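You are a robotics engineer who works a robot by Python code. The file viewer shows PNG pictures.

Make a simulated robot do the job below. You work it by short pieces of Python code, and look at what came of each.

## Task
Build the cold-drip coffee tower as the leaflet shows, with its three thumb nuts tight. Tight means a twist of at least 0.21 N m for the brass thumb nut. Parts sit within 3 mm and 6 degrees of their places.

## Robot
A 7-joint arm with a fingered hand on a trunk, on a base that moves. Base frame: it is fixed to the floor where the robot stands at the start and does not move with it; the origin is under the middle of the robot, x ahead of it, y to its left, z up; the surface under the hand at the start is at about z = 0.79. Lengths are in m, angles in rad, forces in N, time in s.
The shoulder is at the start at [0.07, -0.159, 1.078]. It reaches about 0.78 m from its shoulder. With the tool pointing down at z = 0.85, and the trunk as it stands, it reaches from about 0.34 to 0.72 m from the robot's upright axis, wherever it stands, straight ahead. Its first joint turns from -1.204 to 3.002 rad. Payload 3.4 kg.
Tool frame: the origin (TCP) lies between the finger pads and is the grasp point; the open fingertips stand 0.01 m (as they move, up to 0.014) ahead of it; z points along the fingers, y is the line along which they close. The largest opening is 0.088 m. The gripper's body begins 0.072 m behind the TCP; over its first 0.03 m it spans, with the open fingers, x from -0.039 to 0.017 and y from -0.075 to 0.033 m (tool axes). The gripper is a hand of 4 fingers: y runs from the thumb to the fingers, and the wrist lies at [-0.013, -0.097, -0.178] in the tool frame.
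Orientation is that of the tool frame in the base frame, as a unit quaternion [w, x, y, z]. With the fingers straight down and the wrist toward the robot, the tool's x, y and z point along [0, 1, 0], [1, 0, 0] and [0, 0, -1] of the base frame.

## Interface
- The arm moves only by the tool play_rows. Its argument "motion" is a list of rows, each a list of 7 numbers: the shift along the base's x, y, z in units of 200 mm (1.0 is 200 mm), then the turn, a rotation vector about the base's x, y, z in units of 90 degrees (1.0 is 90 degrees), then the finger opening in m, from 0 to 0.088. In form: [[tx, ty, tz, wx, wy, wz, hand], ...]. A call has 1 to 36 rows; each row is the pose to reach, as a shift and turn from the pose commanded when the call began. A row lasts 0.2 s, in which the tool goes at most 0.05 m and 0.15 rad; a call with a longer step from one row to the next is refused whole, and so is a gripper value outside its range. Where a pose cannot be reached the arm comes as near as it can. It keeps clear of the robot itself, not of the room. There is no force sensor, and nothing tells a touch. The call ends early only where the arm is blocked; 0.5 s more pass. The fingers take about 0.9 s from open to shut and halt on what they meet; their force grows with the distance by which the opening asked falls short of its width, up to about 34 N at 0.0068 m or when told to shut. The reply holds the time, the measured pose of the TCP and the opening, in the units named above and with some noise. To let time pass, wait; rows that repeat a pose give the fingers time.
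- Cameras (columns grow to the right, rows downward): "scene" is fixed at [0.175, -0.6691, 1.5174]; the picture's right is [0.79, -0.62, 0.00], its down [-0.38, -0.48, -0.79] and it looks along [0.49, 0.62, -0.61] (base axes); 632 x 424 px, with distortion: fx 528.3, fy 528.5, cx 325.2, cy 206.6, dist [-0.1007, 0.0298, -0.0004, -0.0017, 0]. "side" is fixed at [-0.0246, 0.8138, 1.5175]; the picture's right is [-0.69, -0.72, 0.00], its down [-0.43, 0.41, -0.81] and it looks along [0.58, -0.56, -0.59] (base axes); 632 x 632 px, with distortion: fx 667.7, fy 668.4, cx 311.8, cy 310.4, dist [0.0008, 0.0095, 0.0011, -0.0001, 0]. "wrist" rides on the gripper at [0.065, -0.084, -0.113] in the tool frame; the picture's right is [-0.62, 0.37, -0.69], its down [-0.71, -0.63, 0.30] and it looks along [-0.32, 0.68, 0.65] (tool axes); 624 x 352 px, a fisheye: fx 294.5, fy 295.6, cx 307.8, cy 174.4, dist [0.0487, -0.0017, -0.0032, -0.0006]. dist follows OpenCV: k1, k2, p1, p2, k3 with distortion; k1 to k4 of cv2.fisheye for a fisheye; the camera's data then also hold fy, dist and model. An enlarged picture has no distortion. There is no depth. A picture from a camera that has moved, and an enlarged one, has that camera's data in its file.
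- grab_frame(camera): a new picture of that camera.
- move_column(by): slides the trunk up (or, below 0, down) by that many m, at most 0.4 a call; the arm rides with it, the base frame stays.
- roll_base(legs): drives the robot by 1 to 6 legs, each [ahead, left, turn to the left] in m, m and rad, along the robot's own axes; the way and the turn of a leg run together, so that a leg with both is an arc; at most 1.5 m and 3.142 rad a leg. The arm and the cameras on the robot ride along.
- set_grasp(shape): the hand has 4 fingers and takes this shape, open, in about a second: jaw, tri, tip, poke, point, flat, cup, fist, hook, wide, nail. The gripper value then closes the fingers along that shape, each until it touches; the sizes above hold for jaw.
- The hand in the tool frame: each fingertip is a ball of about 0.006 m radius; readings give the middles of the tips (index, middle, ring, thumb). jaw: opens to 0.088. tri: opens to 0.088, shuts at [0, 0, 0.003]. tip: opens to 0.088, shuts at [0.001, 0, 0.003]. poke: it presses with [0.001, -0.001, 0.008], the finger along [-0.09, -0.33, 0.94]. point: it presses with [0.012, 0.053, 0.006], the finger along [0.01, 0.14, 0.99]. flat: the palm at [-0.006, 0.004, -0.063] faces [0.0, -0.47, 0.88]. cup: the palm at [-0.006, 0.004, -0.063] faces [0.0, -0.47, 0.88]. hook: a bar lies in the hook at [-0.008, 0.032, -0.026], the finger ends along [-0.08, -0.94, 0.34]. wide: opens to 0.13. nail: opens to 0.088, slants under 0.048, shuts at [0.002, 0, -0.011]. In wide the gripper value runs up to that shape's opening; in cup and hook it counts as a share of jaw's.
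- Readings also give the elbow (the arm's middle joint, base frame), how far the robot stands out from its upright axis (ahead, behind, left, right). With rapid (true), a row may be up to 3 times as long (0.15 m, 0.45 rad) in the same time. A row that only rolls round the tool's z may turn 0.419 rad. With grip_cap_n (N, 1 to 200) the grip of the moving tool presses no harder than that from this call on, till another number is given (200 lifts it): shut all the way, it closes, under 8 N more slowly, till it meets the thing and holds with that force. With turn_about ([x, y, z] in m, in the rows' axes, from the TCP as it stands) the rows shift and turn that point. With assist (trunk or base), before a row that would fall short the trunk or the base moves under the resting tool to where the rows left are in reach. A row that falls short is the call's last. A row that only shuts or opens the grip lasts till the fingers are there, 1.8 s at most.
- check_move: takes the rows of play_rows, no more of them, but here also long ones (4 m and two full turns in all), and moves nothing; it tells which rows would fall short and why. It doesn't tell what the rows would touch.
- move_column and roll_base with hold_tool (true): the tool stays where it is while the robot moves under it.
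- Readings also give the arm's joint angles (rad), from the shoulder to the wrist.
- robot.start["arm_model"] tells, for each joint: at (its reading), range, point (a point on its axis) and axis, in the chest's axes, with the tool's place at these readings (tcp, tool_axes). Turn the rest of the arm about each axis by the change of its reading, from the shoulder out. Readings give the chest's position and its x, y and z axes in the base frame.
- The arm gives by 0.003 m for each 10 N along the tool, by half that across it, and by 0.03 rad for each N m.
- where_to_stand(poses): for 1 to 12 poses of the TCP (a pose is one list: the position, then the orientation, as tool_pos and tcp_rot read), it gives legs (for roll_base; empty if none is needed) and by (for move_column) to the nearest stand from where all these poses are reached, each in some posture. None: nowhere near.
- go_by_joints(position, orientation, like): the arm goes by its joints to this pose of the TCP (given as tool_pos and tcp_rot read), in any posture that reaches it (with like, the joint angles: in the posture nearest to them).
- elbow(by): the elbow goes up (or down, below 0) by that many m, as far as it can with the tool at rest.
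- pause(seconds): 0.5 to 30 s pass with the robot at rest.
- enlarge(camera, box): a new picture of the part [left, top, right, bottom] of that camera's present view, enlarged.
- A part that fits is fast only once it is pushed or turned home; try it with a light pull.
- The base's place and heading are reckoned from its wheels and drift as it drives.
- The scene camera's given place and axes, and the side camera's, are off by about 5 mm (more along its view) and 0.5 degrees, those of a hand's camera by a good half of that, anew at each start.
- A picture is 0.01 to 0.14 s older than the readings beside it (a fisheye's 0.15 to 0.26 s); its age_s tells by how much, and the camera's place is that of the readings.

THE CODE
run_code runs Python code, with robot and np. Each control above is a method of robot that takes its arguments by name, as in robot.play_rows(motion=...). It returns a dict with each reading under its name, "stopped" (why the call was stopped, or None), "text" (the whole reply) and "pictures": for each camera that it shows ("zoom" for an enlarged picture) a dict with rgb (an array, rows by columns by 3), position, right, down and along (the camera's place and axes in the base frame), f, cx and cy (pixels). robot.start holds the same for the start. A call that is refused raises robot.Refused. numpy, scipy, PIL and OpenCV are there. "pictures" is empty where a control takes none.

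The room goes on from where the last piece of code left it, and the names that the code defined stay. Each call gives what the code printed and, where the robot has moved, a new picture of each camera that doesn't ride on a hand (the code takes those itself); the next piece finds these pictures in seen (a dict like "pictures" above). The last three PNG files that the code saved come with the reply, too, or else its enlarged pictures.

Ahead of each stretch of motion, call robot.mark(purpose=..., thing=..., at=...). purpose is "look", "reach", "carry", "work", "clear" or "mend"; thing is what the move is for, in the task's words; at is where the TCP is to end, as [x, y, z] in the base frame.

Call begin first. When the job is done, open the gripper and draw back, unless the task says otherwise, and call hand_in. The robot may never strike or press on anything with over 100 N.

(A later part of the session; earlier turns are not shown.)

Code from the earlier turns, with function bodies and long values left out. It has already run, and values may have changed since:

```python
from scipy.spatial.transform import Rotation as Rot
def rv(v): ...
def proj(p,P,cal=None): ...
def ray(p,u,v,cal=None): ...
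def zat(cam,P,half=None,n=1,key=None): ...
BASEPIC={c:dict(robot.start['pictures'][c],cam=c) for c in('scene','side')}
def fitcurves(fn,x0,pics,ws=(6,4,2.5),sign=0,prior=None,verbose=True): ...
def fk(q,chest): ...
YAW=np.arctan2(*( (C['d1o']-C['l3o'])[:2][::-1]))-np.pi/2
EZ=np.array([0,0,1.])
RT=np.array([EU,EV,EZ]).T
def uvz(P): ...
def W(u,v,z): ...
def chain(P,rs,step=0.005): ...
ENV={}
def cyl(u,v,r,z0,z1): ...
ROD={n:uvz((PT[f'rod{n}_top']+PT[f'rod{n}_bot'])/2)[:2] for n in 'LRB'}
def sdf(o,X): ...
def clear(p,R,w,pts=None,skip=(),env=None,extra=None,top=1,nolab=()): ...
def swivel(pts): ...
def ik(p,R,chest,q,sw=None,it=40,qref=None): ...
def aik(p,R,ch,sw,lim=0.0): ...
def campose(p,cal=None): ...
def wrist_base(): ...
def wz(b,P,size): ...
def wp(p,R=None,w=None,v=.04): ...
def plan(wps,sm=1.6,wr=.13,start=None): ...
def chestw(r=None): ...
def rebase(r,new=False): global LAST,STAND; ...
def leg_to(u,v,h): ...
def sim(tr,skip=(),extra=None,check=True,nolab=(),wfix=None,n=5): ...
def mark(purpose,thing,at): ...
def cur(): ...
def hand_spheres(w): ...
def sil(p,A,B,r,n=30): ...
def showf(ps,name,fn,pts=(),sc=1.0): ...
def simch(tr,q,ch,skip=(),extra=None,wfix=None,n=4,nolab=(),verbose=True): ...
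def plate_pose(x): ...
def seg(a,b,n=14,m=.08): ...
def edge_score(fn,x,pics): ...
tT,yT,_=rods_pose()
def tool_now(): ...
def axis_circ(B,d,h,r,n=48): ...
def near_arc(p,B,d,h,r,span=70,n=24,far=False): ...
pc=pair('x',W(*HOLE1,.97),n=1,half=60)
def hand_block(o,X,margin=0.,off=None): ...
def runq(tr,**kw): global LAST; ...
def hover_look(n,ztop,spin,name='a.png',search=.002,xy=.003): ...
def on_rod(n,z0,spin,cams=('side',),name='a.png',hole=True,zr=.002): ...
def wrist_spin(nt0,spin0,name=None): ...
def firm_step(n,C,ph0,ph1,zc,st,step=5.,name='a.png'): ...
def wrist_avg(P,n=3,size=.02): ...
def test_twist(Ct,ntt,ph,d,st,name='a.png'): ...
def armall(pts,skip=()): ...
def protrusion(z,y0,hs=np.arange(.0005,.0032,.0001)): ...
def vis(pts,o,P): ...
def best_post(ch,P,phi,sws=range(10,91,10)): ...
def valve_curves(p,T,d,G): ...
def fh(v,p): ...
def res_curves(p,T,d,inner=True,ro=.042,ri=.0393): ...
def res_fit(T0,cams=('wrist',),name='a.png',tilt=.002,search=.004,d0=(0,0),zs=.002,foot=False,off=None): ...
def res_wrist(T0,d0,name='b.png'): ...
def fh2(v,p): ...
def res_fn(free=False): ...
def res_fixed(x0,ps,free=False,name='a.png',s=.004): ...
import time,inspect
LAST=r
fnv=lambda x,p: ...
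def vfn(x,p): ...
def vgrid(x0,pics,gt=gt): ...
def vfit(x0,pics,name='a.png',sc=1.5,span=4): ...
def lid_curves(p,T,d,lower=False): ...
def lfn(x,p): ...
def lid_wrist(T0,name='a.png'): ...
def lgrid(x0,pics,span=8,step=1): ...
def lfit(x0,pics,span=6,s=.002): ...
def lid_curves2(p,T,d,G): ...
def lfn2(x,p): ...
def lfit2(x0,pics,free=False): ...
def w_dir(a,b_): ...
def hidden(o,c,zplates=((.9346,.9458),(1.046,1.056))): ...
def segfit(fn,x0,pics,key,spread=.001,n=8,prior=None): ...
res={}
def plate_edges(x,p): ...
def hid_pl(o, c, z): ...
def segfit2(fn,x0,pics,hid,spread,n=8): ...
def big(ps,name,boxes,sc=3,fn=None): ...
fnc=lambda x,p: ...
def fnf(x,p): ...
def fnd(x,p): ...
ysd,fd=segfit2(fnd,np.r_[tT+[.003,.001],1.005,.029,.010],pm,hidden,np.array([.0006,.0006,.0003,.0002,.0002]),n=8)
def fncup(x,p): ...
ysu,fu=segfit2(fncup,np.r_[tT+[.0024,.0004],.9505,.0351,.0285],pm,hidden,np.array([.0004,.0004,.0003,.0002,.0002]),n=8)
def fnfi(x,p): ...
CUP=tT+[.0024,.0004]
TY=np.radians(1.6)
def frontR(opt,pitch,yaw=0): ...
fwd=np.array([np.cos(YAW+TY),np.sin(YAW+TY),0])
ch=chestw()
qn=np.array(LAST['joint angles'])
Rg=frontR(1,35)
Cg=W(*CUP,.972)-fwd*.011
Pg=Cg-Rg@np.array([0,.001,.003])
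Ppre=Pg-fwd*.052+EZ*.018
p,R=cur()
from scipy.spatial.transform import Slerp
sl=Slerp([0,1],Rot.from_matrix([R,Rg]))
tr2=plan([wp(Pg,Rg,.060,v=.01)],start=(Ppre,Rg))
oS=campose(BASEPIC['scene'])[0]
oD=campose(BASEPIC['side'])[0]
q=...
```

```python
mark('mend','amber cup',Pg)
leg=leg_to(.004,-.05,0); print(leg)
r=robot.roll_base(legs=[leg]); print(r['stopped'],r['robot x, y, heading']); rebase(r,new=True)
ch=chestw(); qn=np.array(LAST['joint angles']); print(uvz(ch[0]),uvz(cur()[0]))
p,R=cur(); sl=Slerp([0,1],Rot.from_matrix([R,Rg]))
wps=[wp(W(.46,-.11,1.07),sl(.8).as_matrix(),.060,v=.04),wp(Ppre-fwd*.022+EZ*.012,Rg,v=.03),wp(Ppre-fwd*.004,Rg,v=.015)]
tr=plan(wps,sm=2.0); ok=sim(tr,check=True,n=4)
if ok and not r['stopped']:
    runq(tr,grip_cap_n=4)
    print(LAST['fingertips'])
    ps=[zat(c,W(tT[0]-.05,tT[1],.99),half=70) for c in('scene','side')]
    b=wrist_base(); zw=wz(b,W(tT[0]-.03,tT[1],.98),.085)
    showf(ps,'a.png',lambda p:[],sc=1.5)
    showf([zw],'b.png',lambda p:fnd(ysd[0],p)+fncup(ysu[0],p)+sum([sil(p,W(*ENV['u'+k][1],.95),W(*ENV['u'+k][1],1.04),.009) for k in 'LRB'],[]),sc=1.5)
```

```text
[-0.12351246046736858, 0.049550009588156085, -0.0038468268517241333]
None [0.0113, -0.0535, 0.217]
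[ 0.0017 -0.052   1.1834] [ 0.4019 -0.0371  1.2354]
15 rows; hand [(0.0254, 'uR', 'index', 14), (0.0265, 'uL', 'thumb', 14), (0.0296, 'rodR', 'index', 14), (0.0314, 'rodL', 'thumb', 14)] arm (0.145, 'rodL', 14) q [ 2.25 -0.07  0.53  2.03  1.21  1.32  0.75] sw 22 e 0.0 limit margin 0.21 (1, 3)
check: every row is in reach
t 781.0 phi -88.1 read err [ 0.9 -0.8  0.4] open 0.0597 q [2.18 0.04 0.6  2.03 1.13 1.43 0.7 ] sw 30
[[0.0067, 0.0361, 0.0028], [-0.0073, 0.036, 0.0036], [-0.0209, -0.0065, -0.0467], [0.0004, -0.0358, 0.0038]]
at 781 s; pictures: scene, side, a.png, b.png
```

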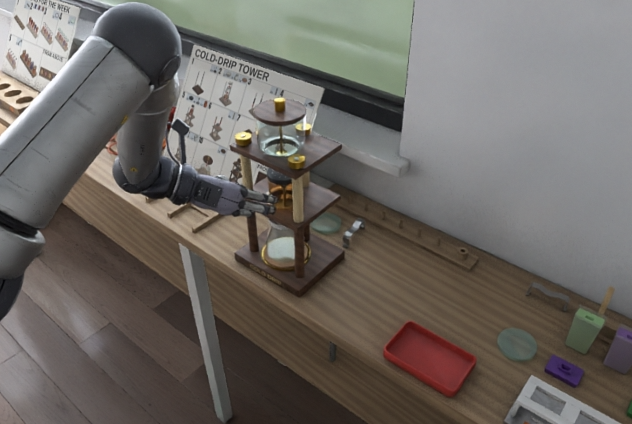

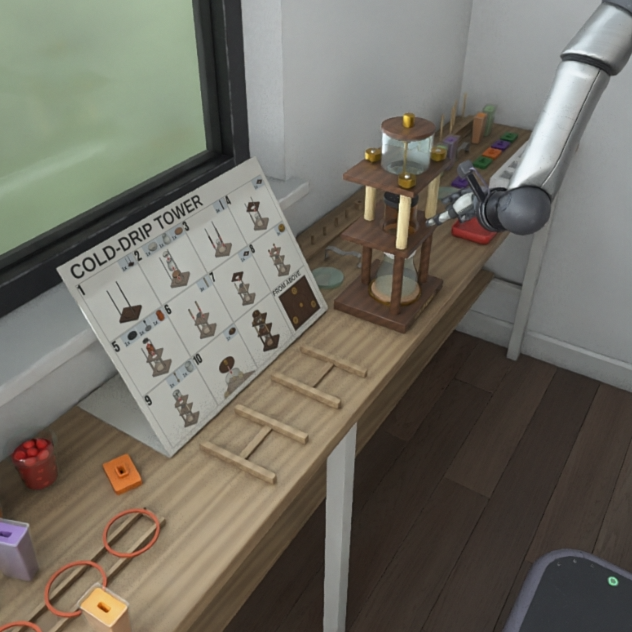

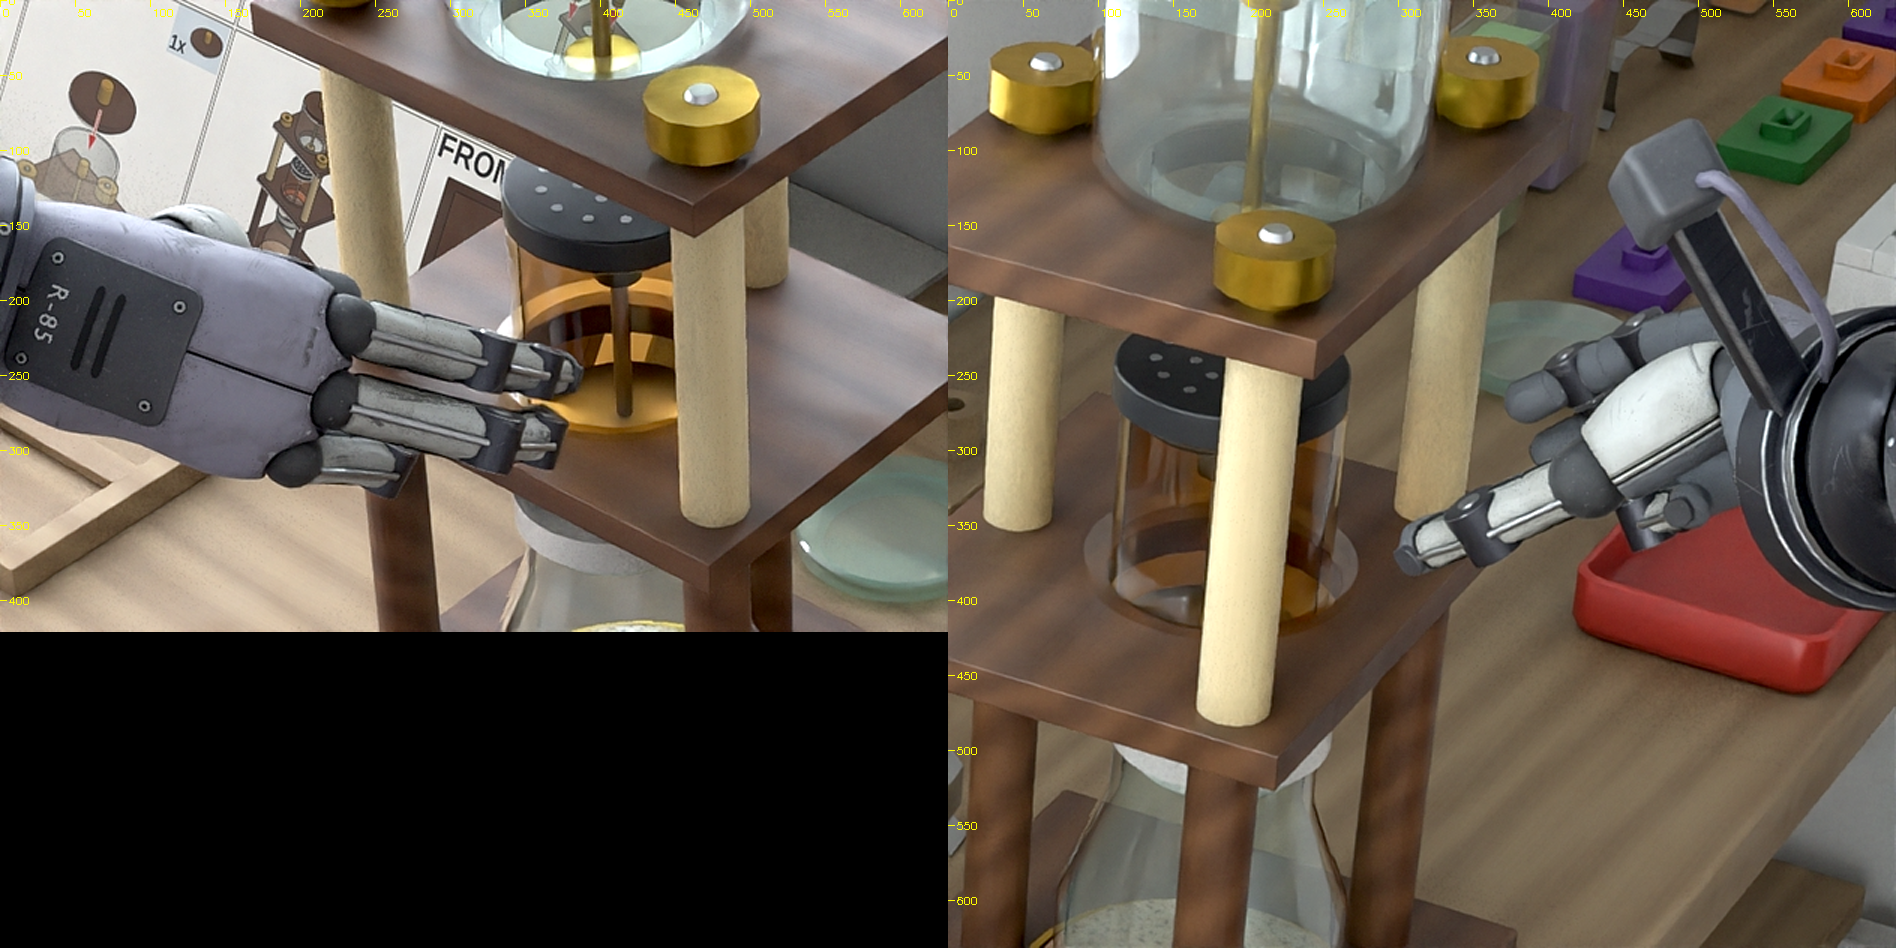

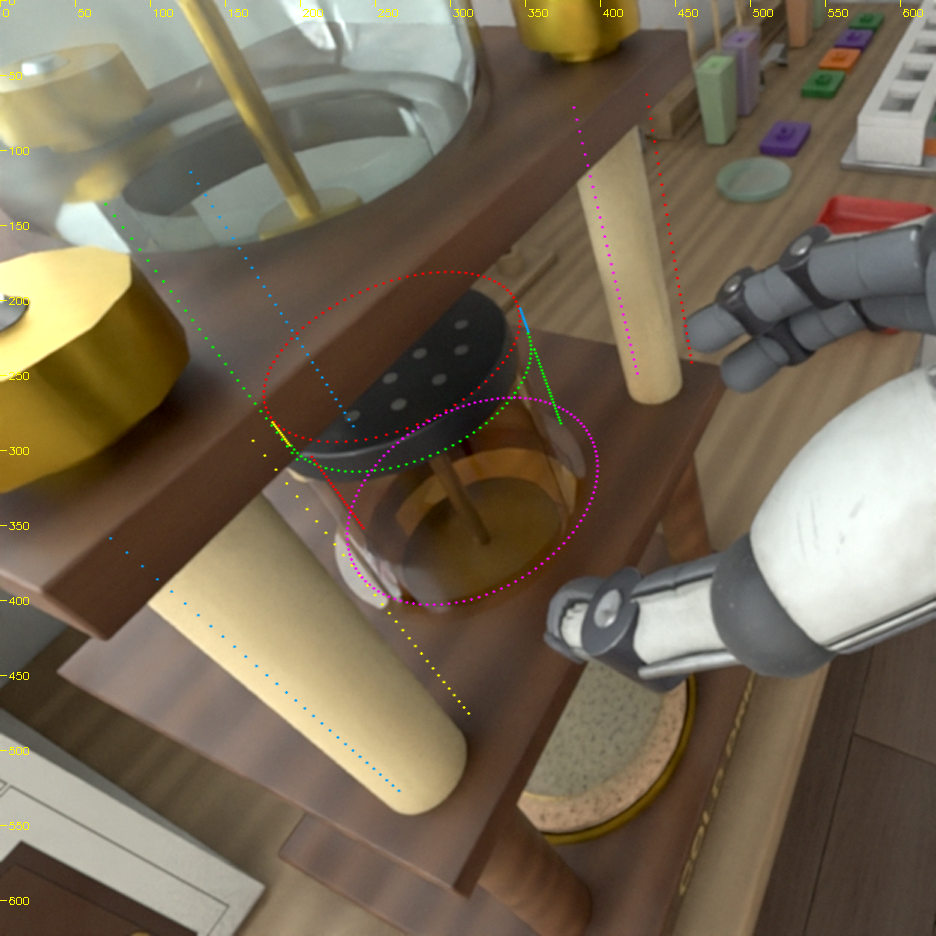

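```python
CT=W(*tT,.98)
def tower_curves(p):
    cs=[]
    for k in 'LR':
        c=ENV['u'+k][1]; cs+=sil(p,W(*c,.948),W(*c,1.04),.009,40)+[near_arc(p,W(*c,.9461),EZ,0,.009,span=75,n=16)]
    for nm in('plate1','plate2'):
        x=res[nm]; P,Rp=plate_pose(np.r_[x,0,0])
        for h in((0,-.010) if nm=='plate2' else (0,)):
            cs+=[seg([-.05,-.075,h],[-.05,.075,h],50)@Rp.T+P,seg([-.05,.075,h],[.075,.075,h],50)@Rp.T+P]
    B=W(*ysd[0][:3]); cs+=[near_arc(p,B,EZ,0,.029,span=100,n=40),near_arc(p,B,EZ,-.0094,.0292,span=80,n=40)]
    return cs
def tower_wrist(zw,x0=np.zeros(4),name='b.png',span=.006):
    o,_=campose(zw); cs=tower_curves(zw); keep=[]
    for c in cs:
        dd=(o-c); dd/=np.linalg.norm(dd,axis=1)[:,None]; uv=proj(zw,c); H_,W_=zw['rgb'].shape[:2]
        v=~hidden(o,c+dd*.008)&~hand_block(o,c,.004)&(uv[:,0]>20)&(uv[:,0]<W_-20)&(uv[:,1]>20)&(uv[:,1]<H_-20); k=0
        while k<len(c):
            j=k
            while j<len(c) and v[j]: j+=1
            if j-k>=4: keep.append(c[k:j])
            k=j+1
    fn=lambda x,p:[(c-CT)@rv([0,0,x[3]]).T+CT+x[:3] for c in keep]
    gg=np.arange(-span,span+1e-5,.001); best=sorted([(edge_score(fn,x0+[a,b_,c,0],[zw]),a,b_,c) for a in gg for b_ in gg for c in np.arange(-.003,.0031,.001)],reverse=True); out=[]
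    for s_,a,b_,c in best[:5]:
        y=fitcurves(fn,x0+[a,b_,c,0],[zw],ws=(6,4,3,2),verbose=False,prior=lambda y:np.array([y[3]*100])); out.append((edge_score(fn,y,[zw]),tuple(y)))
    out.sort(reverse=True); y=np.array(out[0][1]); print([(round(s_,1),np.round(uvz(np.array(a[:3]))*1e3,1).tolist(),round(np.degrees(a[3]),2)) for s_,a in out[:4]])
    if name: showf([zw],name,lambda p:fn(y,p),sc=1.5)
    return y
yt=tower_wrist(zw)
pt,Rt=tool_now()
print('tool - cmd',np.round(uvz(pt-cur()[0])*1e3,1),'tool axes',np.round(RT.T@Rt,3),'wanted',np.round(RT.T@Rg,3))
Ptrue=pt-yt[:3]; print('true TCP',np.round(uvz(Ptrue),4))
S,lab=hand_spheres(.06); X=S[:,:3]@Rt.T+Ptrue
def sph_curves(p,X,r_):
    o,_=campose(p); return [axis_circ(x,(o-x)/np.linalg.norm(o-x),0,a,n=16) for x,a in zip(X,r_)]
tips=np.array(LAST['fingertips'])@Rt.T+Ptrue
showf(ps,'a.png',lambda p:sph_curves(p,tips,[.006]*4),sc=1.5)
```

```text
[(np.float64(20.4), [2.8, 2.6, -2.2], np.float64(0.13)), (np.float64(20.4), [2.8, 2.6, -2.2], np.float64(0.13)), (np.float64(20.3), [2.8, 2.6, -2.2], np.float64(0.13)), (np.float64(20.3), [2.8, 2.6, -2.2], np.float64(0.13))]
tool - cmd [ 0.3 -0.8 -1.3] tool axes [[ 0.574  0.031  0.819]
 [ 0.018 -1.     0.025]
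 [ 0.819 -0.    -0.574]] wanted [[ 0.573  0.028  0.819]
 [ 0.016 -1.     0.023]
 [ 0.819  0.    -0.574]]
true TCP [ 0.5179 -0.1435  0.9926]
at 781 s; pictures: b.png, a.png
```

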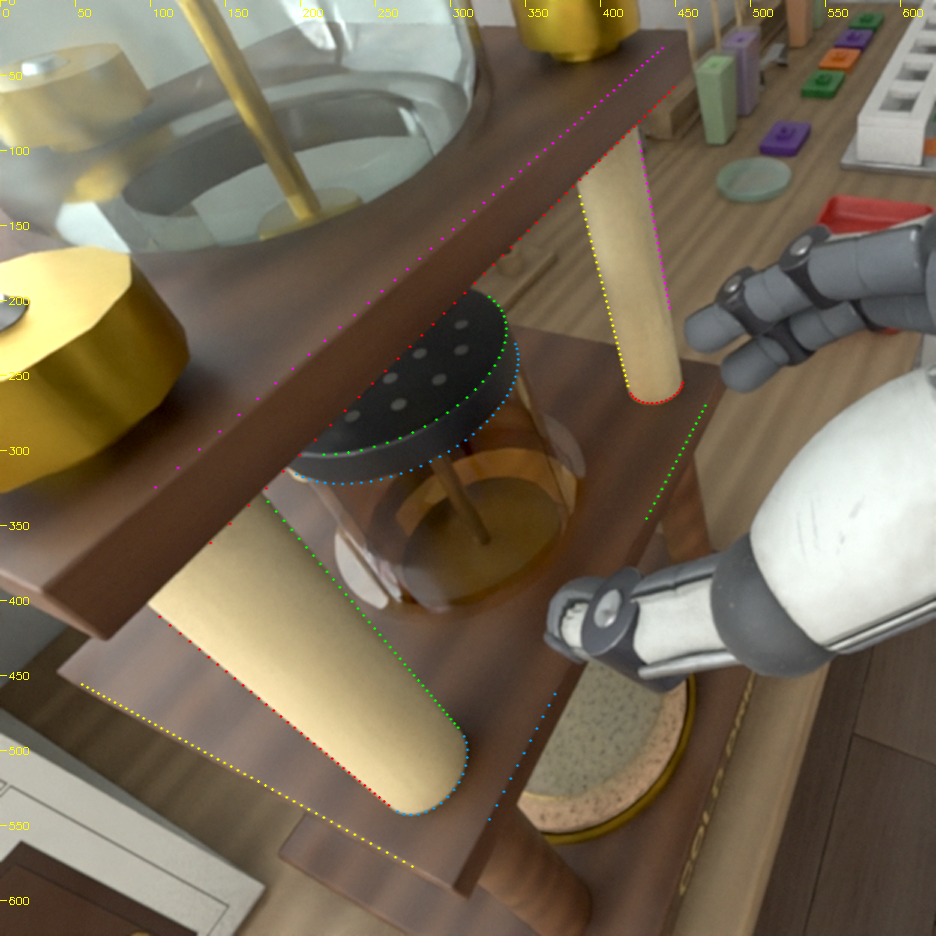

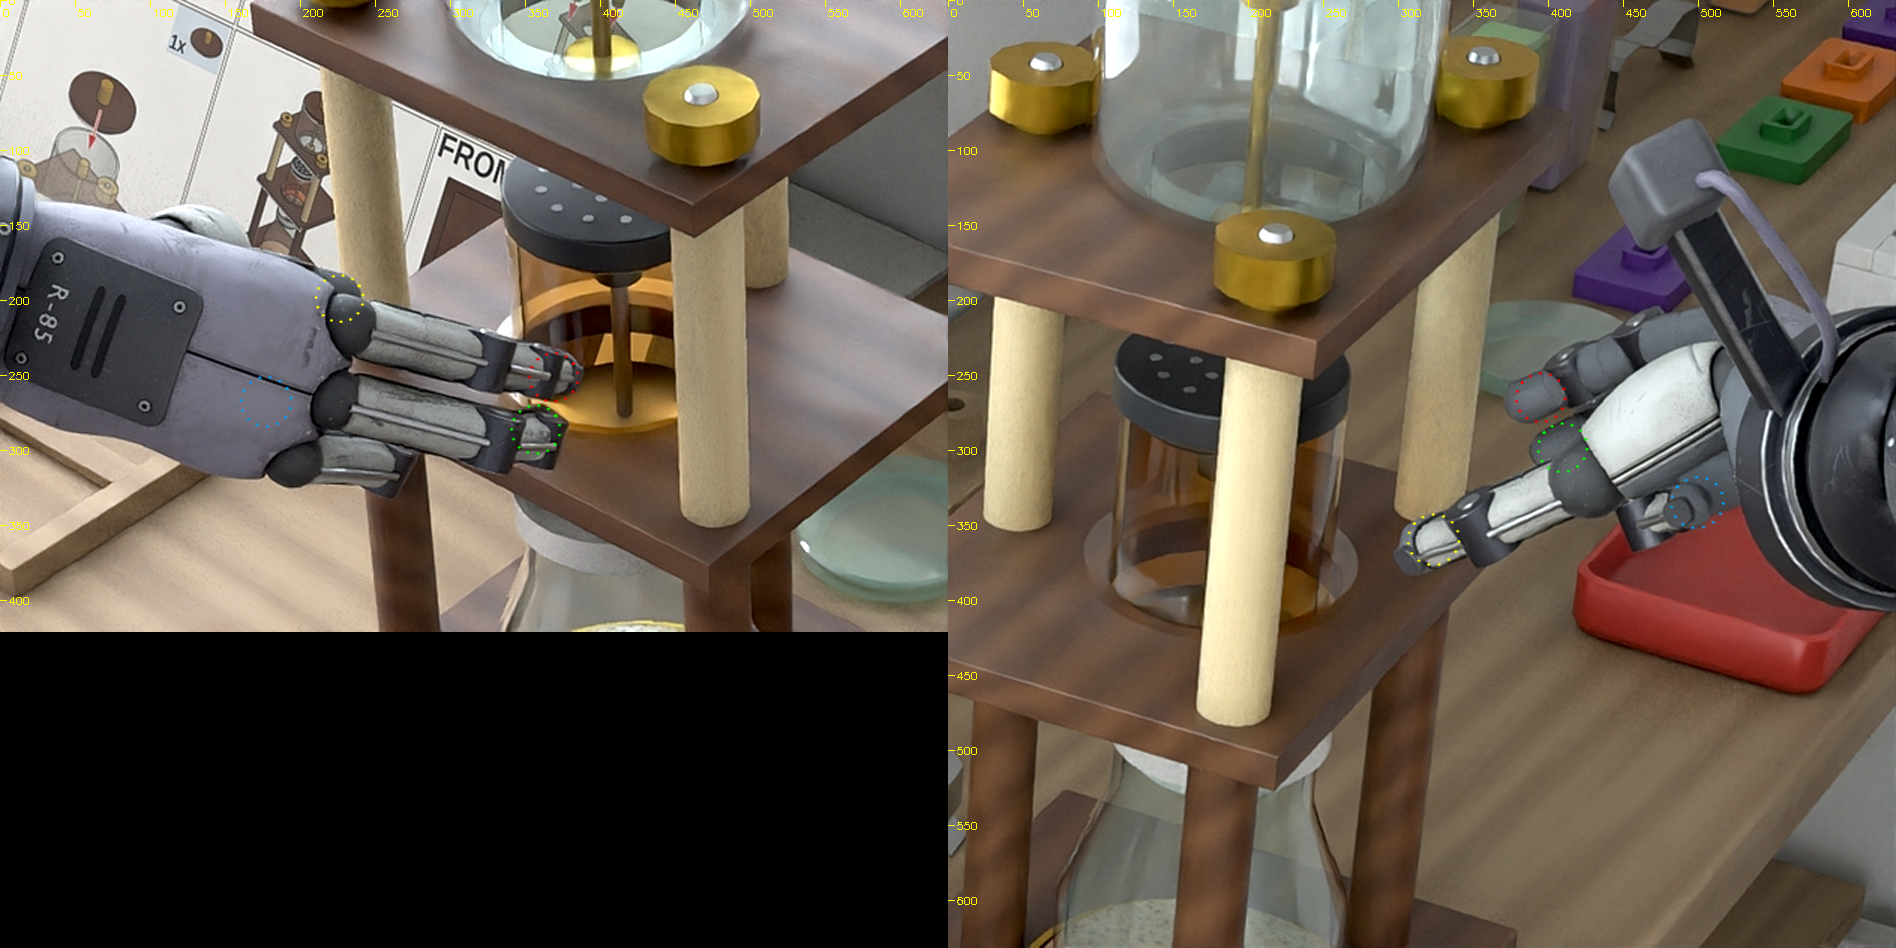

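```python
pk=[zat(c,Ptrue-Rt[:,2]*.015,half=52) for c in('scene','side')]
b=wrist_base(); zk=wz(b,pt-Rt[:,2]*.015,.055)
uvs=[proj(p_,[Ptrue-Rt[:,2]*.018])[0] for p_ in pk]; print(uvs)
bx=[(int(uvs[0][0])-60,int(uvs[0][1])-70,int(uvs[0][0])+140,int(uvs[0][1])+130),(int(uvs[1][0])-140,int(uvs[1][1])-110,int(uvs[1][0])+110,int(uvs[1][1])+110)]
print(bx); big(pk,'a.png',bx,sc=4)
showf([zk],'b.png',lambda p:[],sc=2)
```

```text
[array([309.7313, 209.1675]), array([324.3856, 314.6936])]
[(249, 139, 449, 339), (184, 204, 434, 424)]
at 781 s; pictures: a.png, b.png
```

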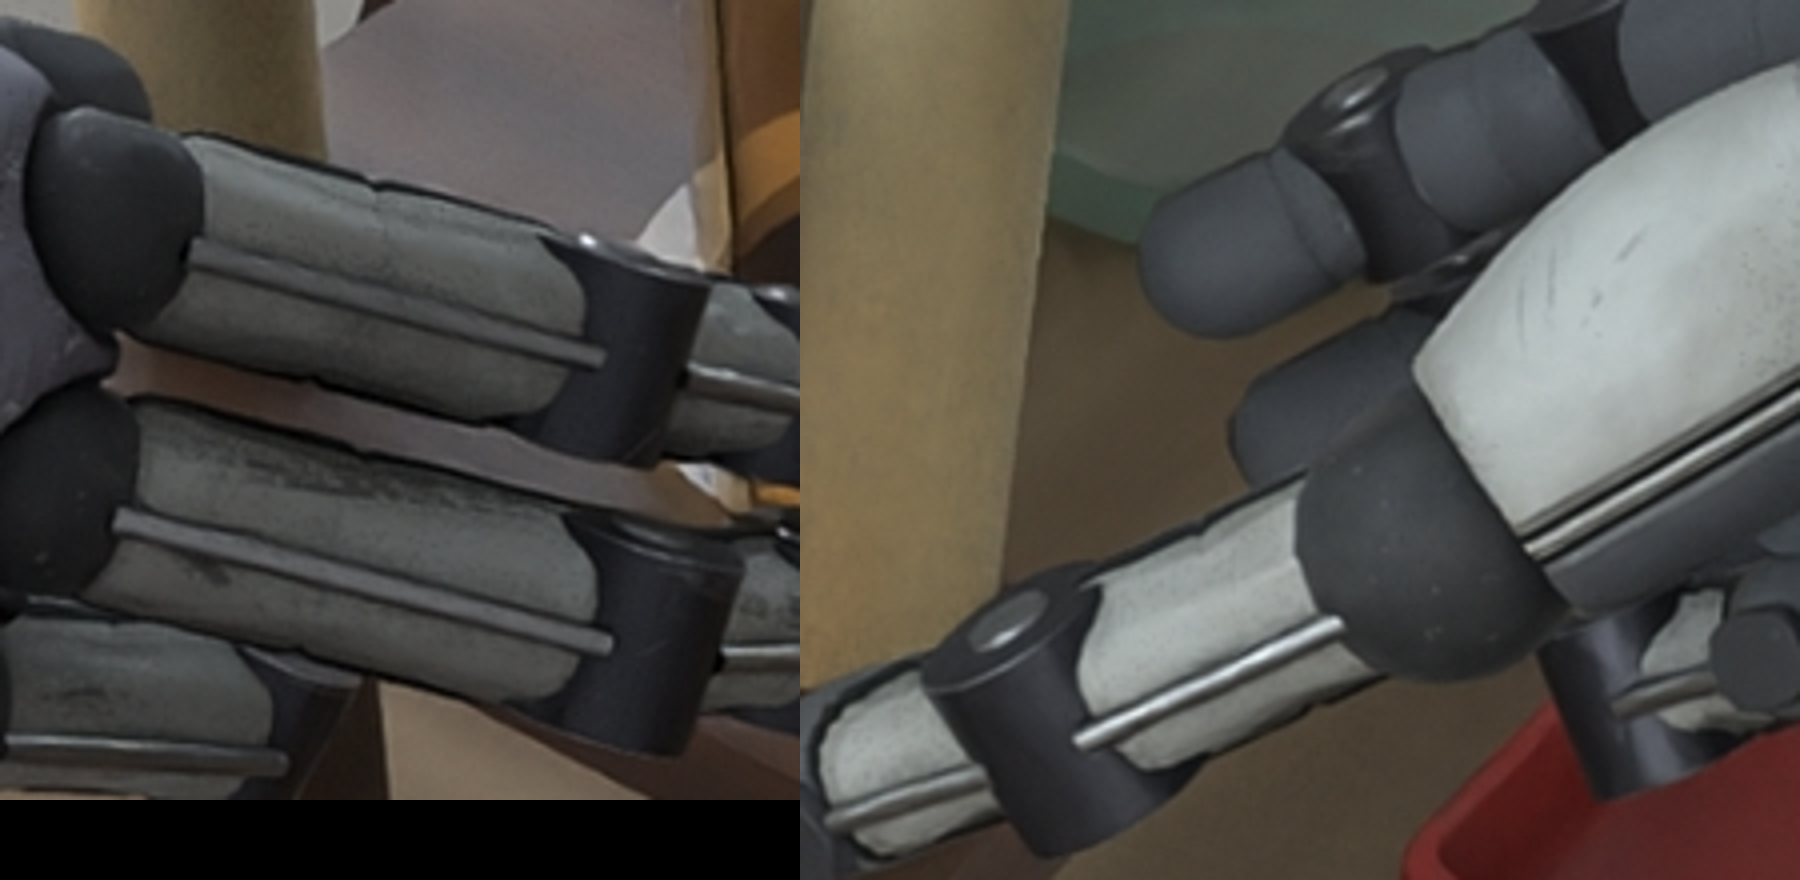

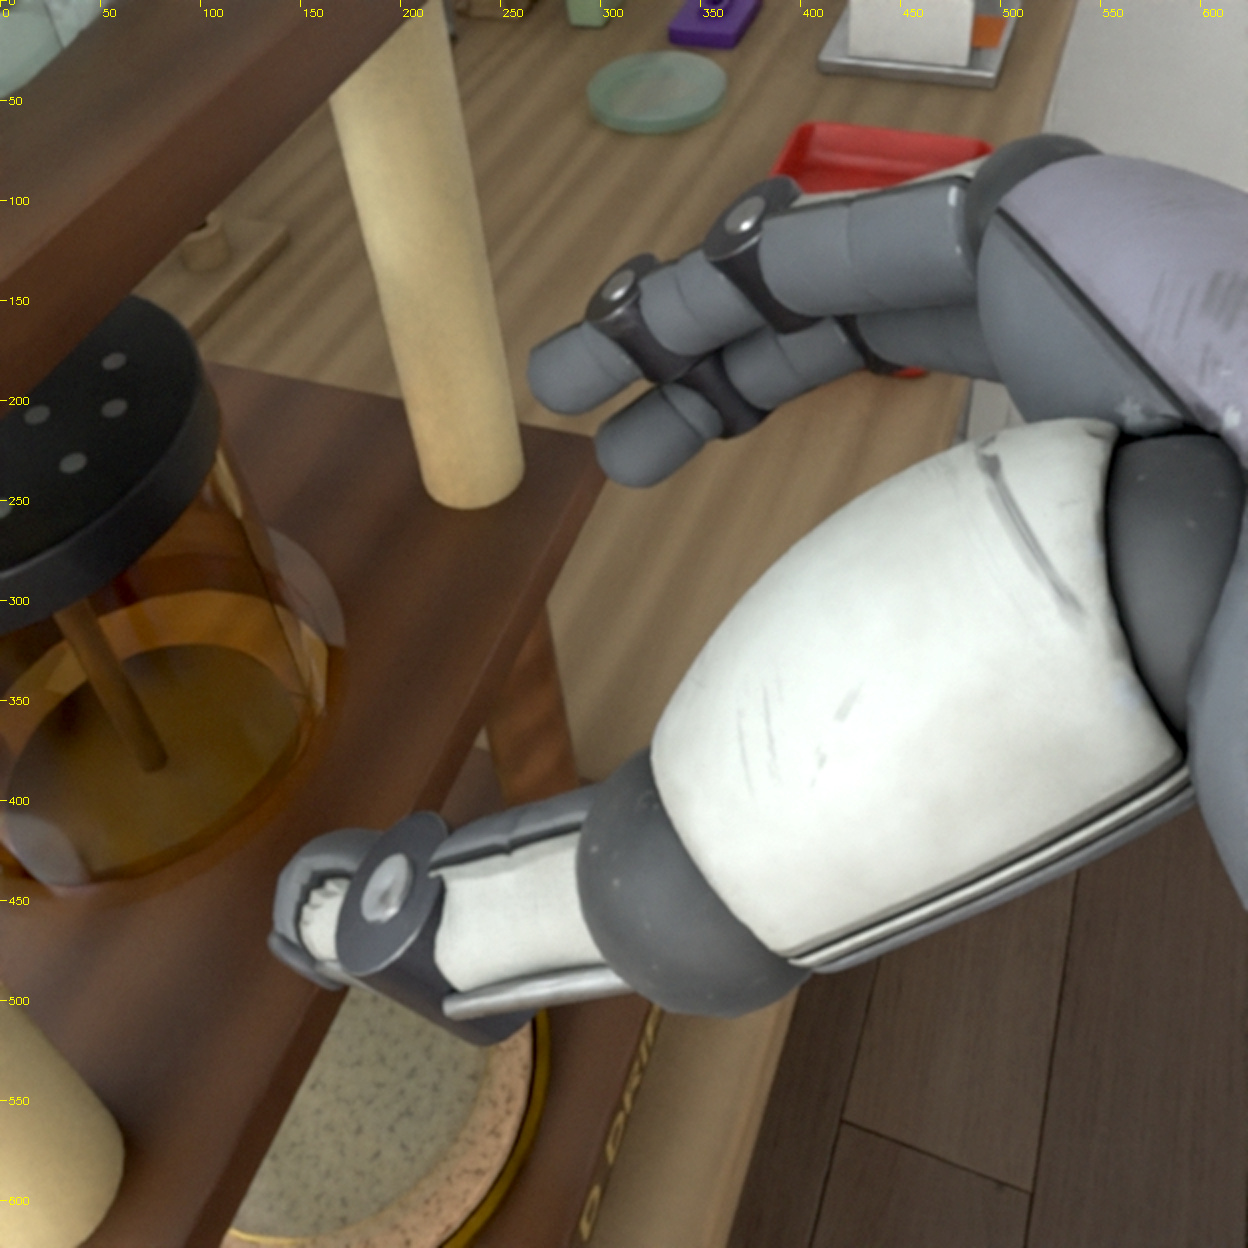

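```python
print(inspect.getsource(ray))
def tri3(obs):
    A=np.zeros((3,3));bb=np.zeros(3);rs=[]
    for p_,uv in obs:
        o,d=ray(p_,uv); o=o-(yt[:3] if p_['cam']=='wrist' else 0); d=d/np.linalg.norm(d); M=np.eye(3)-np.outer(d,d); A+=M; bb+=M@o; rs.append((o,M))
    X=np.linalg.solve(A,bb); return np.round((X-Ptrue)@Rt*1e3,1),[round(float(np.linalg.norm(M@(X-o)))*1e3,1) for o,M in rs]
print('index DIP',tri3([(pk[1],(322.25,227.75)),(zk,(309.5,144.5)),(pk[0],(443.5,212.75))]))
print('index PIP',tri3([(zk,(371,109)),(pk[0],(405,203))]))
print('thumb IP',tri3([(pk[1],(236,359)),(zk,(193,444))]))
print('thumb MCP ball',tri3([(pk[1],(184+(1430-800)/4,204+545/4)),(zk,(350,441))]))
print('index tip',tri3([(pk[1],(184+(1222-800)/4,204+258/4)),(zk,(284,187))]))
print('middle tip',tri3([(pk[1],(184+(1312-800)/4,204+435/4)),(zk,(319,223))]))
print('middle DIP mid',tri3([(ps[0],(549/1.5,440/1.5)),(zk,(360,195))]))
print('middle PIP mid',tri3([(pk[0],(249+628/4,139+632/4)),(zk,(440,163))]))
```

```text
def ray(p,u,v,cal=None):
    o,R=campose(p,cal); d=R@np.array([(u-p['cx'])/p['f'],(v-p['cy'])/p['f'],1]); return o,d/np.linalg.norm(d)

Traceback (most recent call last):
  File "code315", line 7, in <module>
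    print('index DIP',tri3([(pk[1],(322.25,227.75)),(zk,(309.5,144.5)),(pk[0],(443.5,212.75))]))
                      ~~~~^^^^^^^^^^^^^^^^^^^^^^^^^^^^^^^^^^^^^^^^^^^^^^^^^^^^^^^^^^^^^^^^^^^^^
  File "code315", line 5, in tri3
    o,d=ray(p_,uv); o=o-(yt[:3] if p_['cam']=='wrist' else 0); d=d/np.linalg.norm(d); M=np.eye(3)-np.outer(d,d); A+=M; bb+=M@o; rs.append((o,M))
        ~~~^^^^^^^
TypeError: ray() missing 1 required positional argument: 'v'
at 781 s; pictures: none, as the robot has not moved
```

```python
def tri3(obs):
    A=np.zeros((3,3));bb=np.zeros(3);rs=[]
    for p_,uv in obs:
        o,d=ray(p_,*uv); o=o-(yt[:3] if p_['cam']=='wrist' else 0); M=np.eye(3)-np.outer(d,d); A+=M; bb+=M@o; rs.append((o,M))
    X=np.linalg.solve(A,bb); return np.round((X-Ptrue)@Rt*1e3,1),[round(float(np.linalg.norm(M@(X-o)))*1e3,1) for o,M in rs]
print('index DIP',tri3([(pk[1],(322.25,227.75)),(zk,(309.5,144.5)),(pk[0],(443.5,212.75))]))
print('index PIP',tri3([(zk,(371,109)),(pk[0],(405,203))]))
print('thumb IP',tri3([(pk[1],(236,359)),(zk,(193,444))]))
print('thumb MCP ball',tri3([(pk[1],(184+(1430-800)/4,204+545/4)),(zk,(350,441))]))
print('index tip',tri3([(pk[1],(184+(1222-800)/4,204+258/4)),(zk,(284,187))]))
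print('middle tip',tri3([(pk[1],(184+(1312-800)/4,204+435/4)),(zk,(319,223))]))
print('middle DIP mid',tri3([(ps[0],(549/1.5,440/1.5)),(zk,(360,195))]))
print('middle PIP mid',tri3([(pk[0],(249+628/4,139+632/4)),(zk,(440,163))]))
```

```text
index DIP (array([14. , 36.6, -9.3]), [1.0, 1.1, 0.1])
index PIP (array([ 15. ,  38.1, -30.2]), [0.4, 0.4])
thumb IP (array([  6.9, -41.5, -13.6]), [0.8, 0.8])
thumb MCP ball (array([  1.2, -39. , -42.7]), [1.0, 1.0])
index tip (array([ 6.4, 36.3,  6. ]), [0.7, 0.7])
middle tip (array([-8. , 36.4,  5.6]), [1.1, 1.1])
middle DIP mid (array([-8.4, 45.9, -4.9]), [1.9, 1.9])
middle PIP mid (array([ -9.1,  48. , -29.9]), [1.8, 1.8])
at 781 s; pictures: none, as the robot has not moved
```

```python
from scipy.optimize import brentq
def digits(h):
    """capsule model from the triangulated knuckles; h: half distance of the tip centres (m)"""
    def fing(m,L,t,k=.7):
        c=np.hypot(t[1]-m[1],t[2]-m[2]); ch_=lambda th:L[0]+L[1]*np.exp(1j*th)+L[2]*np.exp(1j*(1+k)*th)
        th=brentq(lambda a:abs(ch_(a))-c,0,2) if sum(L)>c else 0.; a0=np.arctan2(t[1]-m[1],t[2]-m[2])+np.angle(ch_(th)); P=[np.array(m)]
        for l,a in zip(L,(a0,a0-th,a0-(1+k)*th)): P.append(P[-1]+[(t[0]-m[0])*l/sum(L),l*np.sin(a),l*np.cos(a)])
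        return P
    I=fing((.009,.018,-.066),(.039,.0215,.013),(.0067,h,.003)); M=fing((-.009,.026,-.064),(.040,.026,.013),(-.0073,h,.0035))
    d=h-.036; T=[np.array(a) for a in((.001,-.039-d*.4,-.0427),(0,-.0415-d*.8,-.0136),(.0004,-h,.0035))]
    out={}
    for nm,P,rs in(('index',I,(.009,.007,.0063,.006)),('middle',M,(.009,.007,.0063,.006)),('thumb',T,(.0105,.0075,.006))): out[nm]=np.array(chain(P,rs,.002))
    return out
print([np.round(v[[0,-1]]*1e3,1).tolist() for v in digits(.036).values()], {k:round(float((abs(v[:,1])+v[:,3]).max()*1e3),1) for k,v in digits(.036).items()})
def gaps(P,R,h):
    out={}
    for nm,S in digits(h).items():
        X=(S[:,:3]@R.T+P)@RT
        for k in('uL','uR','cup','disc','cupfl','plate2'):
            d=float((sdf(ENV[k],X)-S[:,3]).min())
            if d<.006: out[nm+'-'+k]=round(d*1e3,1)
    return out
def pinch_pose(back,lat,yaw,pitch=35,z=.972):
    R=frontR(1,pitch,yaw); f=rv([0,0,np.radians(yaw)])@fwd; l=np.cross(EZ,f)
    return W(*CUP,z)-f*back+l*lat-R@np.array([0,0,.0033]),R
for back in (.015,.017,.019,.021):
    best=[]
    for yaw in np.arange(-10,3,1.):
        for lat in np.arange(-.003,.0031,.0005):
            for h in np.arange(.030,.0365,.0005):
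                P_,R_=pinch_pose(back,lat,yaw); g_=gaps(P_,R_,h); best.append((min(g_.values()) if g_ else 6,yaw,round(lat,4),round(h,4),g_))
    best.sort(key=lambda a:-a[0]); print(back,'alpha thumb/index',np.round(np.degrees(np.arcsin(np.array([back,back-.004])/.0345))),best[0])
```

```text
[[[9.0, 18.0, -66.0, 9.0], [6.7, 36.0, 3.0, 6.0]], [[-9.0, 26.0, -64.0, 9.0], [-7.3, 36.0, 3.5, 6.0]], [[1.0, -39.0, -42.7, 10.5], [0.4, -36.0, 3.5, 6.0]]] {'index': 44.2, 'middle': 56.5, 'thumb': 49.5}
0.015 alpha thumb/index [26. 19.] (1.4, np.float64(-3.0), np.float64(-0.0005), np.float64(0.0335), {'index-cup': 1.4, 'middle-uR': 2.1, 'middle-cup': 4.5, 'thumb-uL': 1.6, 'thumb-cup': 1.6})
0.017 alpha thumb/index [30. 22.] (2.0, np.float64(-3.0), np.float64(-0.001), np.float64(0.0335), {'index-cup': 2.5, 'middle-uR': 2.2, 'middle-cup': 5.9, 'thumb-uL': 2.2, 'thumb-cup': 2.0})
0.019 alpha thumb/index [33. 26.] (2.5, np.float64(-3.0), np.float64(-0.001), np.float64(0.033), {'index-cup': 2.8, 'middle-uR': 3.2, 'thumb-uL': 2.7, 'thumb-cup': 2.5})
0.021 alpha thumb/index [37. 30.] (3.1, np.float64(-3.0), np.float64(-0.0015), np.float64(0.033), {'index-cup': 4.1, 'middle-uR': 3.3, 'thumb-uL': 3.4, 'thumb-cup': 3.1})
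at 781 s; pictures: none, as the robot has not moved
```

```python
PP,RP=pinch_pose(.017,-.001,-3); fw3=rv([0,0,np.radians(-3)])@fwd
off=cur()[0]-Ptrue; print(np.round(uvz(off)*1e3,1))
S1=PP-fwd*.012+EZ*.002
for t in np.linspace(0,.04,9): print(round(t,3),gaps(PP-fwd*t+EZ*t*.2,RP,.0335))
tr=plan([wp(PP-fwd*.032+EZ*.008+off,RP,.055,v=.012),wp(S1+off,RP,.055,v=.007)],sm=1.0)
if sim(tr,check=True,n=3):
    runq(tr,grip_cap_n=4)
    print(LAST['fingertips'])
    b=wrist_base(); zw=wz(b,W(tT[0]-.025,tT[1],.975),.08)
    yt=tower_wrist(zw,yt,span=.003); pt,Rt=tool_now(); Ptrue=pt-yt[:3]
    print('true - wanted',np.round(uvz(Ptrue-S1)*1e3,1),gaps(Ptrue,Rt,.0335))
    ps=[zat(c,W(tT[0]-.02,tT[1],.985),half=52) for c in('scene','side')]
    tips=np.array(LAST['fingertips'])@Rt.T+Ptrue
    showf(ps,'a.png',lambda p:sph_curves(p,tips,[.006]*4),sc=1.5)
```

```text
[ 2.5  3.4 -0.9]
0.0 {'index-cup': 2.5, 'middle-uR': 2.2, 'middle-cup': 5.9, 'thumb-uL': 2.2, 'thumb-cup': 2.0}
0.005 {'index-cup': 4.8, 'middle-uR': 3.5, 'thumb-uL': 2.8, 'thumb-cup': 4.3}
0.01 {'middle-uR': 5.2, 'thumb-uL': 3.8}
0.015 {'thumb-uL': 5.9}
0.02 {}
0.025 {}
0.03 {}
0.035 {}
0.04 {}
6 rows; hand [(0.0028, 'uL', 'thumb', 5), (0.0044, 'cup', 'index', 5), (0.008, 'rodL', 'thumb', 5)] arm (0.103, 'rodL', 5) q [ 2.08 -0.    0.58  1.8   1.17  1.4   0.62] sw 30 e 0.0 limit margin 0.4 (2, 5)
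check: every row is in reach
t 782.7 phi -91.3 read err [ 2.4  0.1 -0.6] open 0.0549 q [2.08 0.   0.58 1.81 1.16 1.4  0.62] sw 30
[[0.0073, 0.0324, 0.0032], [-0.0061, 0.0334, 0.0026], [-0.0209, -0.0065, -0.0467], [0.0001, -0.0343, 0.0022]]
[(np.float64(9.0), [2.0, 3.4, -0.3], np.float64(0.23)), (np.float64(9.0), [2.0, 3.4, -0.3], np.float64(0.23)), (np.float64(9.0), [2.0, 3.4, -0.3], np.float64(0.23)), (np.float64(9.0), [2.0, 3.4, -0.3], np.float64(0.23))]
true - wanted [ 0.3 -0.4 -0.6] {'middle-uR': 5.6, 'thumb-uL': 4.9}
at 783 s; pictures: scene, side, b.png, a.png
```

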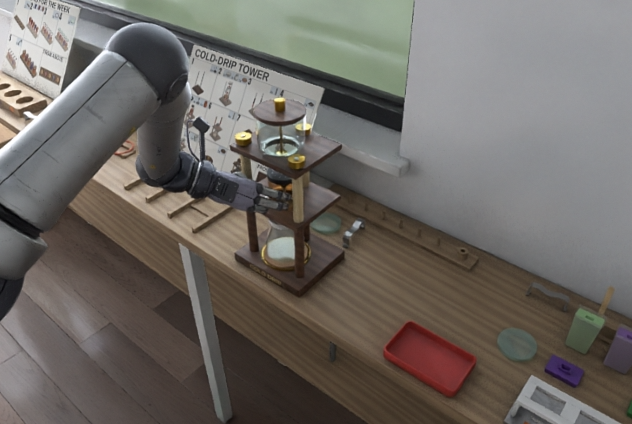

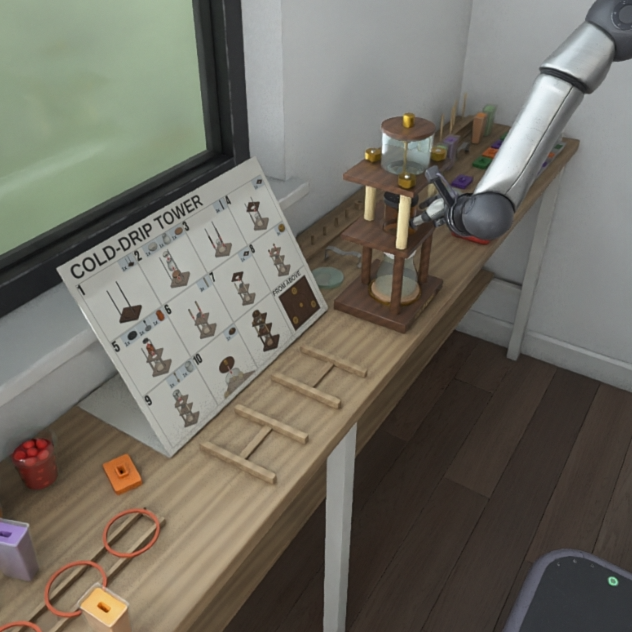

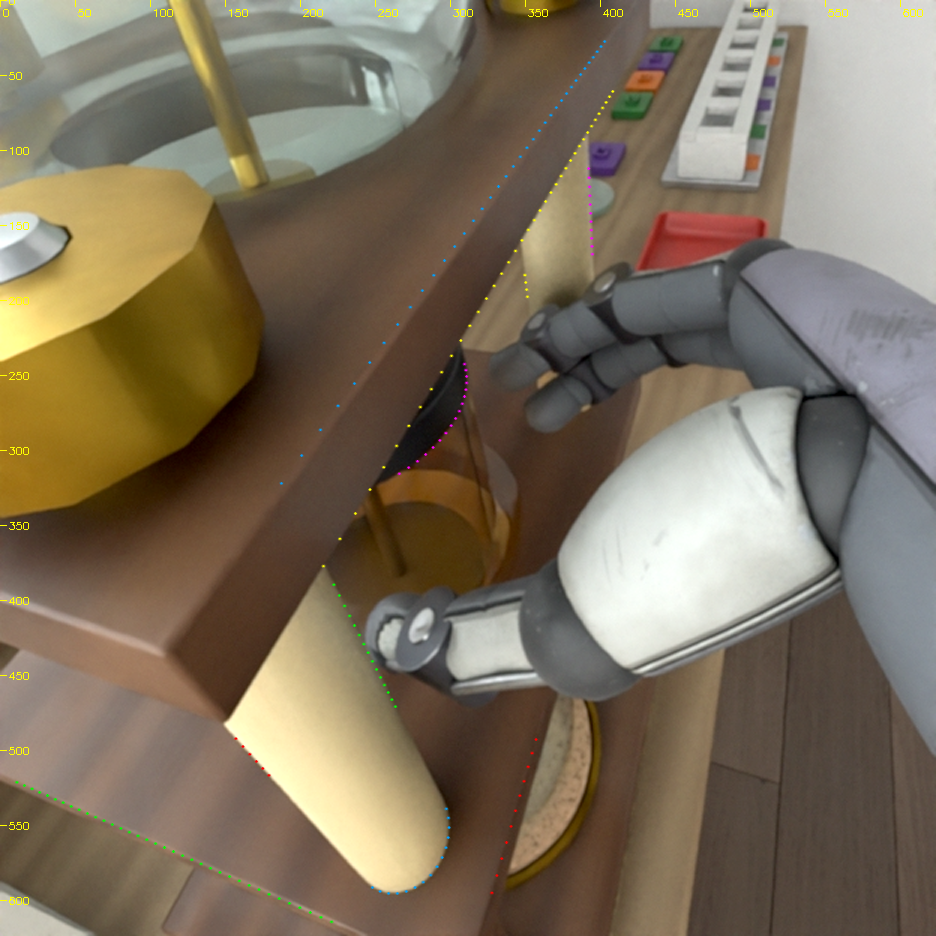

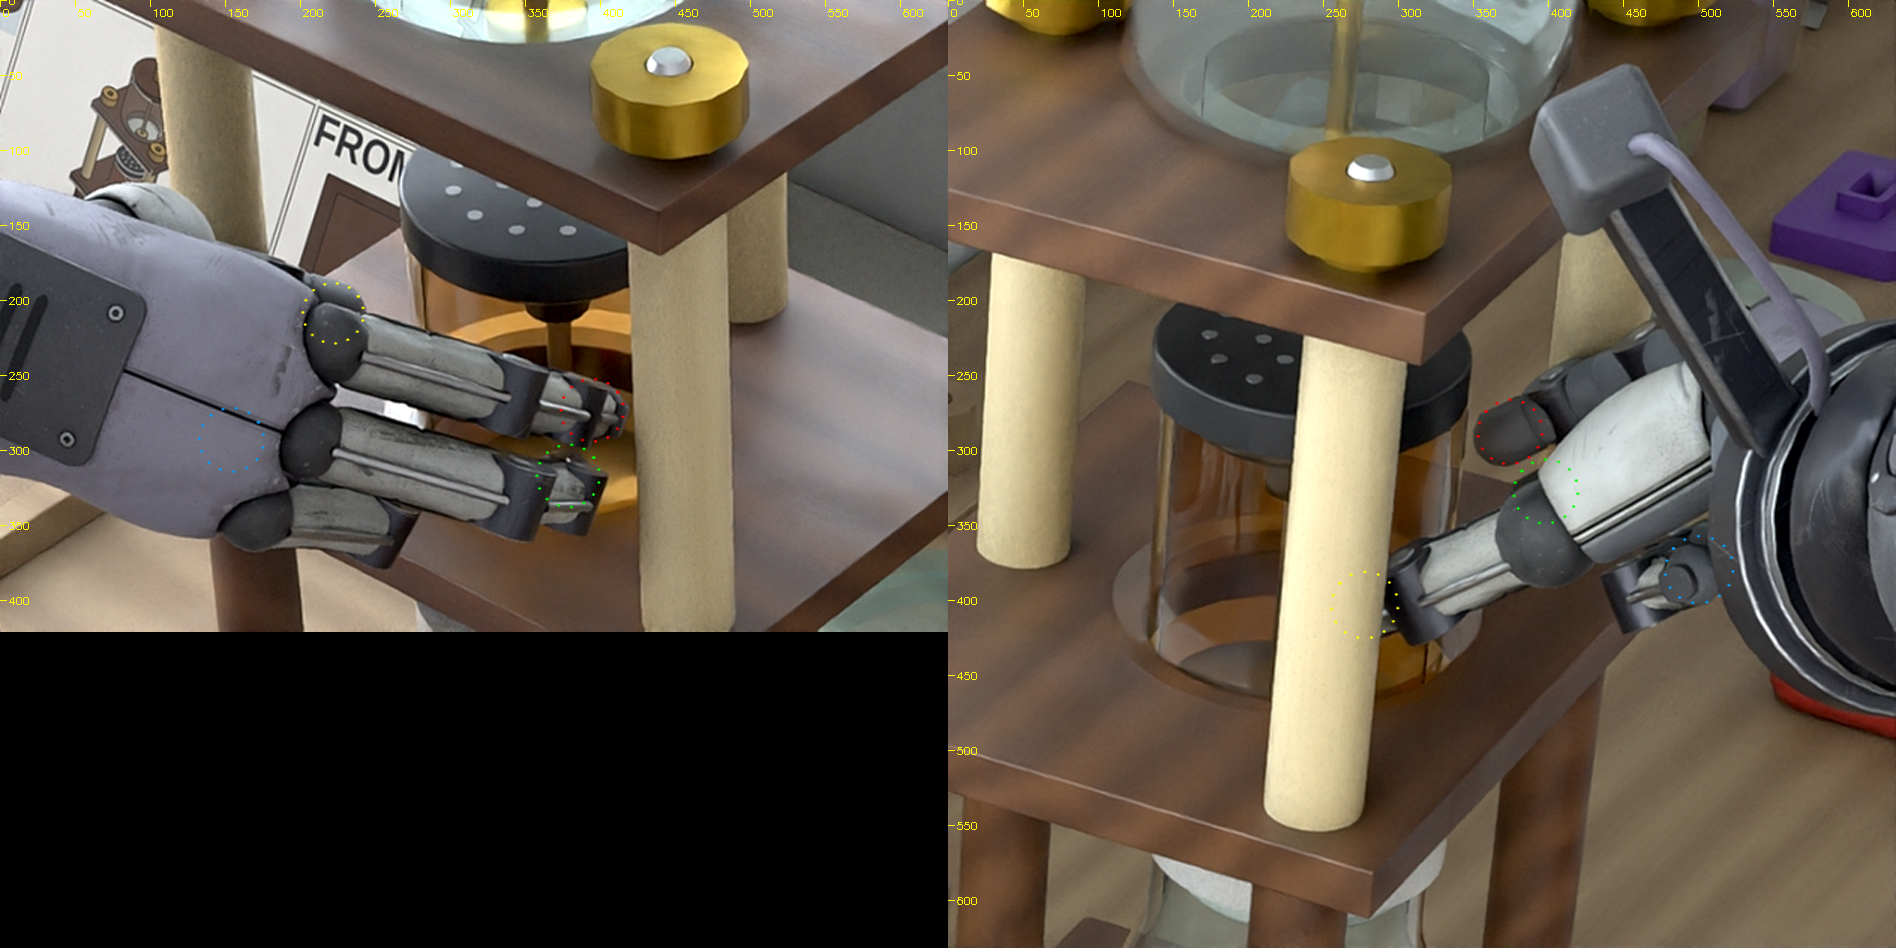

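```python
off=cur()[0]-Ptrue
print('camera',clear(PP,RP,.055,nolab=('index','middle','thumb','ring'),top=4))
p,R=cur(); G=PP+off
runq([(p+(G-p)*.5,RP,.055),(G,RP,.055)],grip_cap_n=4)
print(LAST['fingertips'])
def look_cup(name='a.png',wrist=True):
    global yt,Ptrue,Rt,pc
    if wrist:
        b=wrist_base(); zw=wz(b,W(tT[0]-.025,tT[1],.975),.08)
        yt=tower_wrist(zw,yt,span=.002); pt,Rt=tool_now(); Ptrue=pt-yt[:3]
        print('true - wanted',np.round(uvz(Ptrue-PP)*1e3,1),gaps(Ptrue,Rt,LAST['opening']/2+.006))
    pc=[zat(c,W(tT[0]-.01,tT[1],.985),half=52) for c in('scene','side')]
    hid=lambda o,c:hidden(o,c)|hand_block(o,c,.005)
    f1=lambda x,p:fnd(np.r_[x[:3],.0294,.0094],p)
    y1,g1=segfit2(f1,DSC.copy(),pc,hid,np.array([.001,.001,.0002]),n=8)
    f2=lambda x,p:fncup(np.r_[x[:3],.035,.0282],p)
    y2,g2=segfit2(f2,np.r_[y1[0][:2]-[.001,.0006],.9507],pc,hid,np.array([.0006,.0006,.0002]),n=6)
    print('disc',np.round((y1[0][:2]-tT-[.0001,-.0002])*1e3,1),round(y1[0][2],4),'cup',np.round((y2[0][:2]-tT-[.00025,-.0002])*1e3,1),round(y2[0][2],4),'(from the tower axis)')
    DSC[:]=y1[0]
    showf(pc,name,lambda p:g1(y1[0],p)+g2(y2[0],p),sc=1.5)
DSC=ysd[0][:3].copy()
look_cup()
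```

```text
camera [(0.0216, 'plate2', 'palm'), (0.0314, 'nL', 'cam'), (0.0367, 'res', 'palm'), (0.0372, 'uL', 'palm')]
t 783.5 phi -91.3 read err [-0.4  0.1 -0.3] open 0.0549 q [ 2.06 -0.    0.58  1.76  1.16  1.38  0.59] sw 30
[[0.0073, 0.0324, 0.0032], [-0.0061, 0.0334, 0.0026], [-0.0209, -0.0065, -0.0467], [0.0001, -0.0343, 0.0022]]
[(np.float64(5.8), [5.1, 2.4, -1.6], np.float64(0.51)), (np.float64(5.8), [5.1, 2.4, -1.6], np.float64(0.52)), (np.float64(5.6), [1.2, 2.2, -2.9], np.float64(0.16)), (np.float64(5.6), [1.3, 2.2, -3.1], np.float64(0.18))]
true - wanted [-3.1  0.4  0.8] {'index-cup': 3.4, 'middle-uR': 3.4, 'thumb-uL': 2.2, 'thumb-cup': 3.8}
disc [3.3 1.4] 1.005 cup [2.5 0.2] 0.9507 (from the tower axis)
at 783 s; pictures: scene, side, b.png, a.png
```

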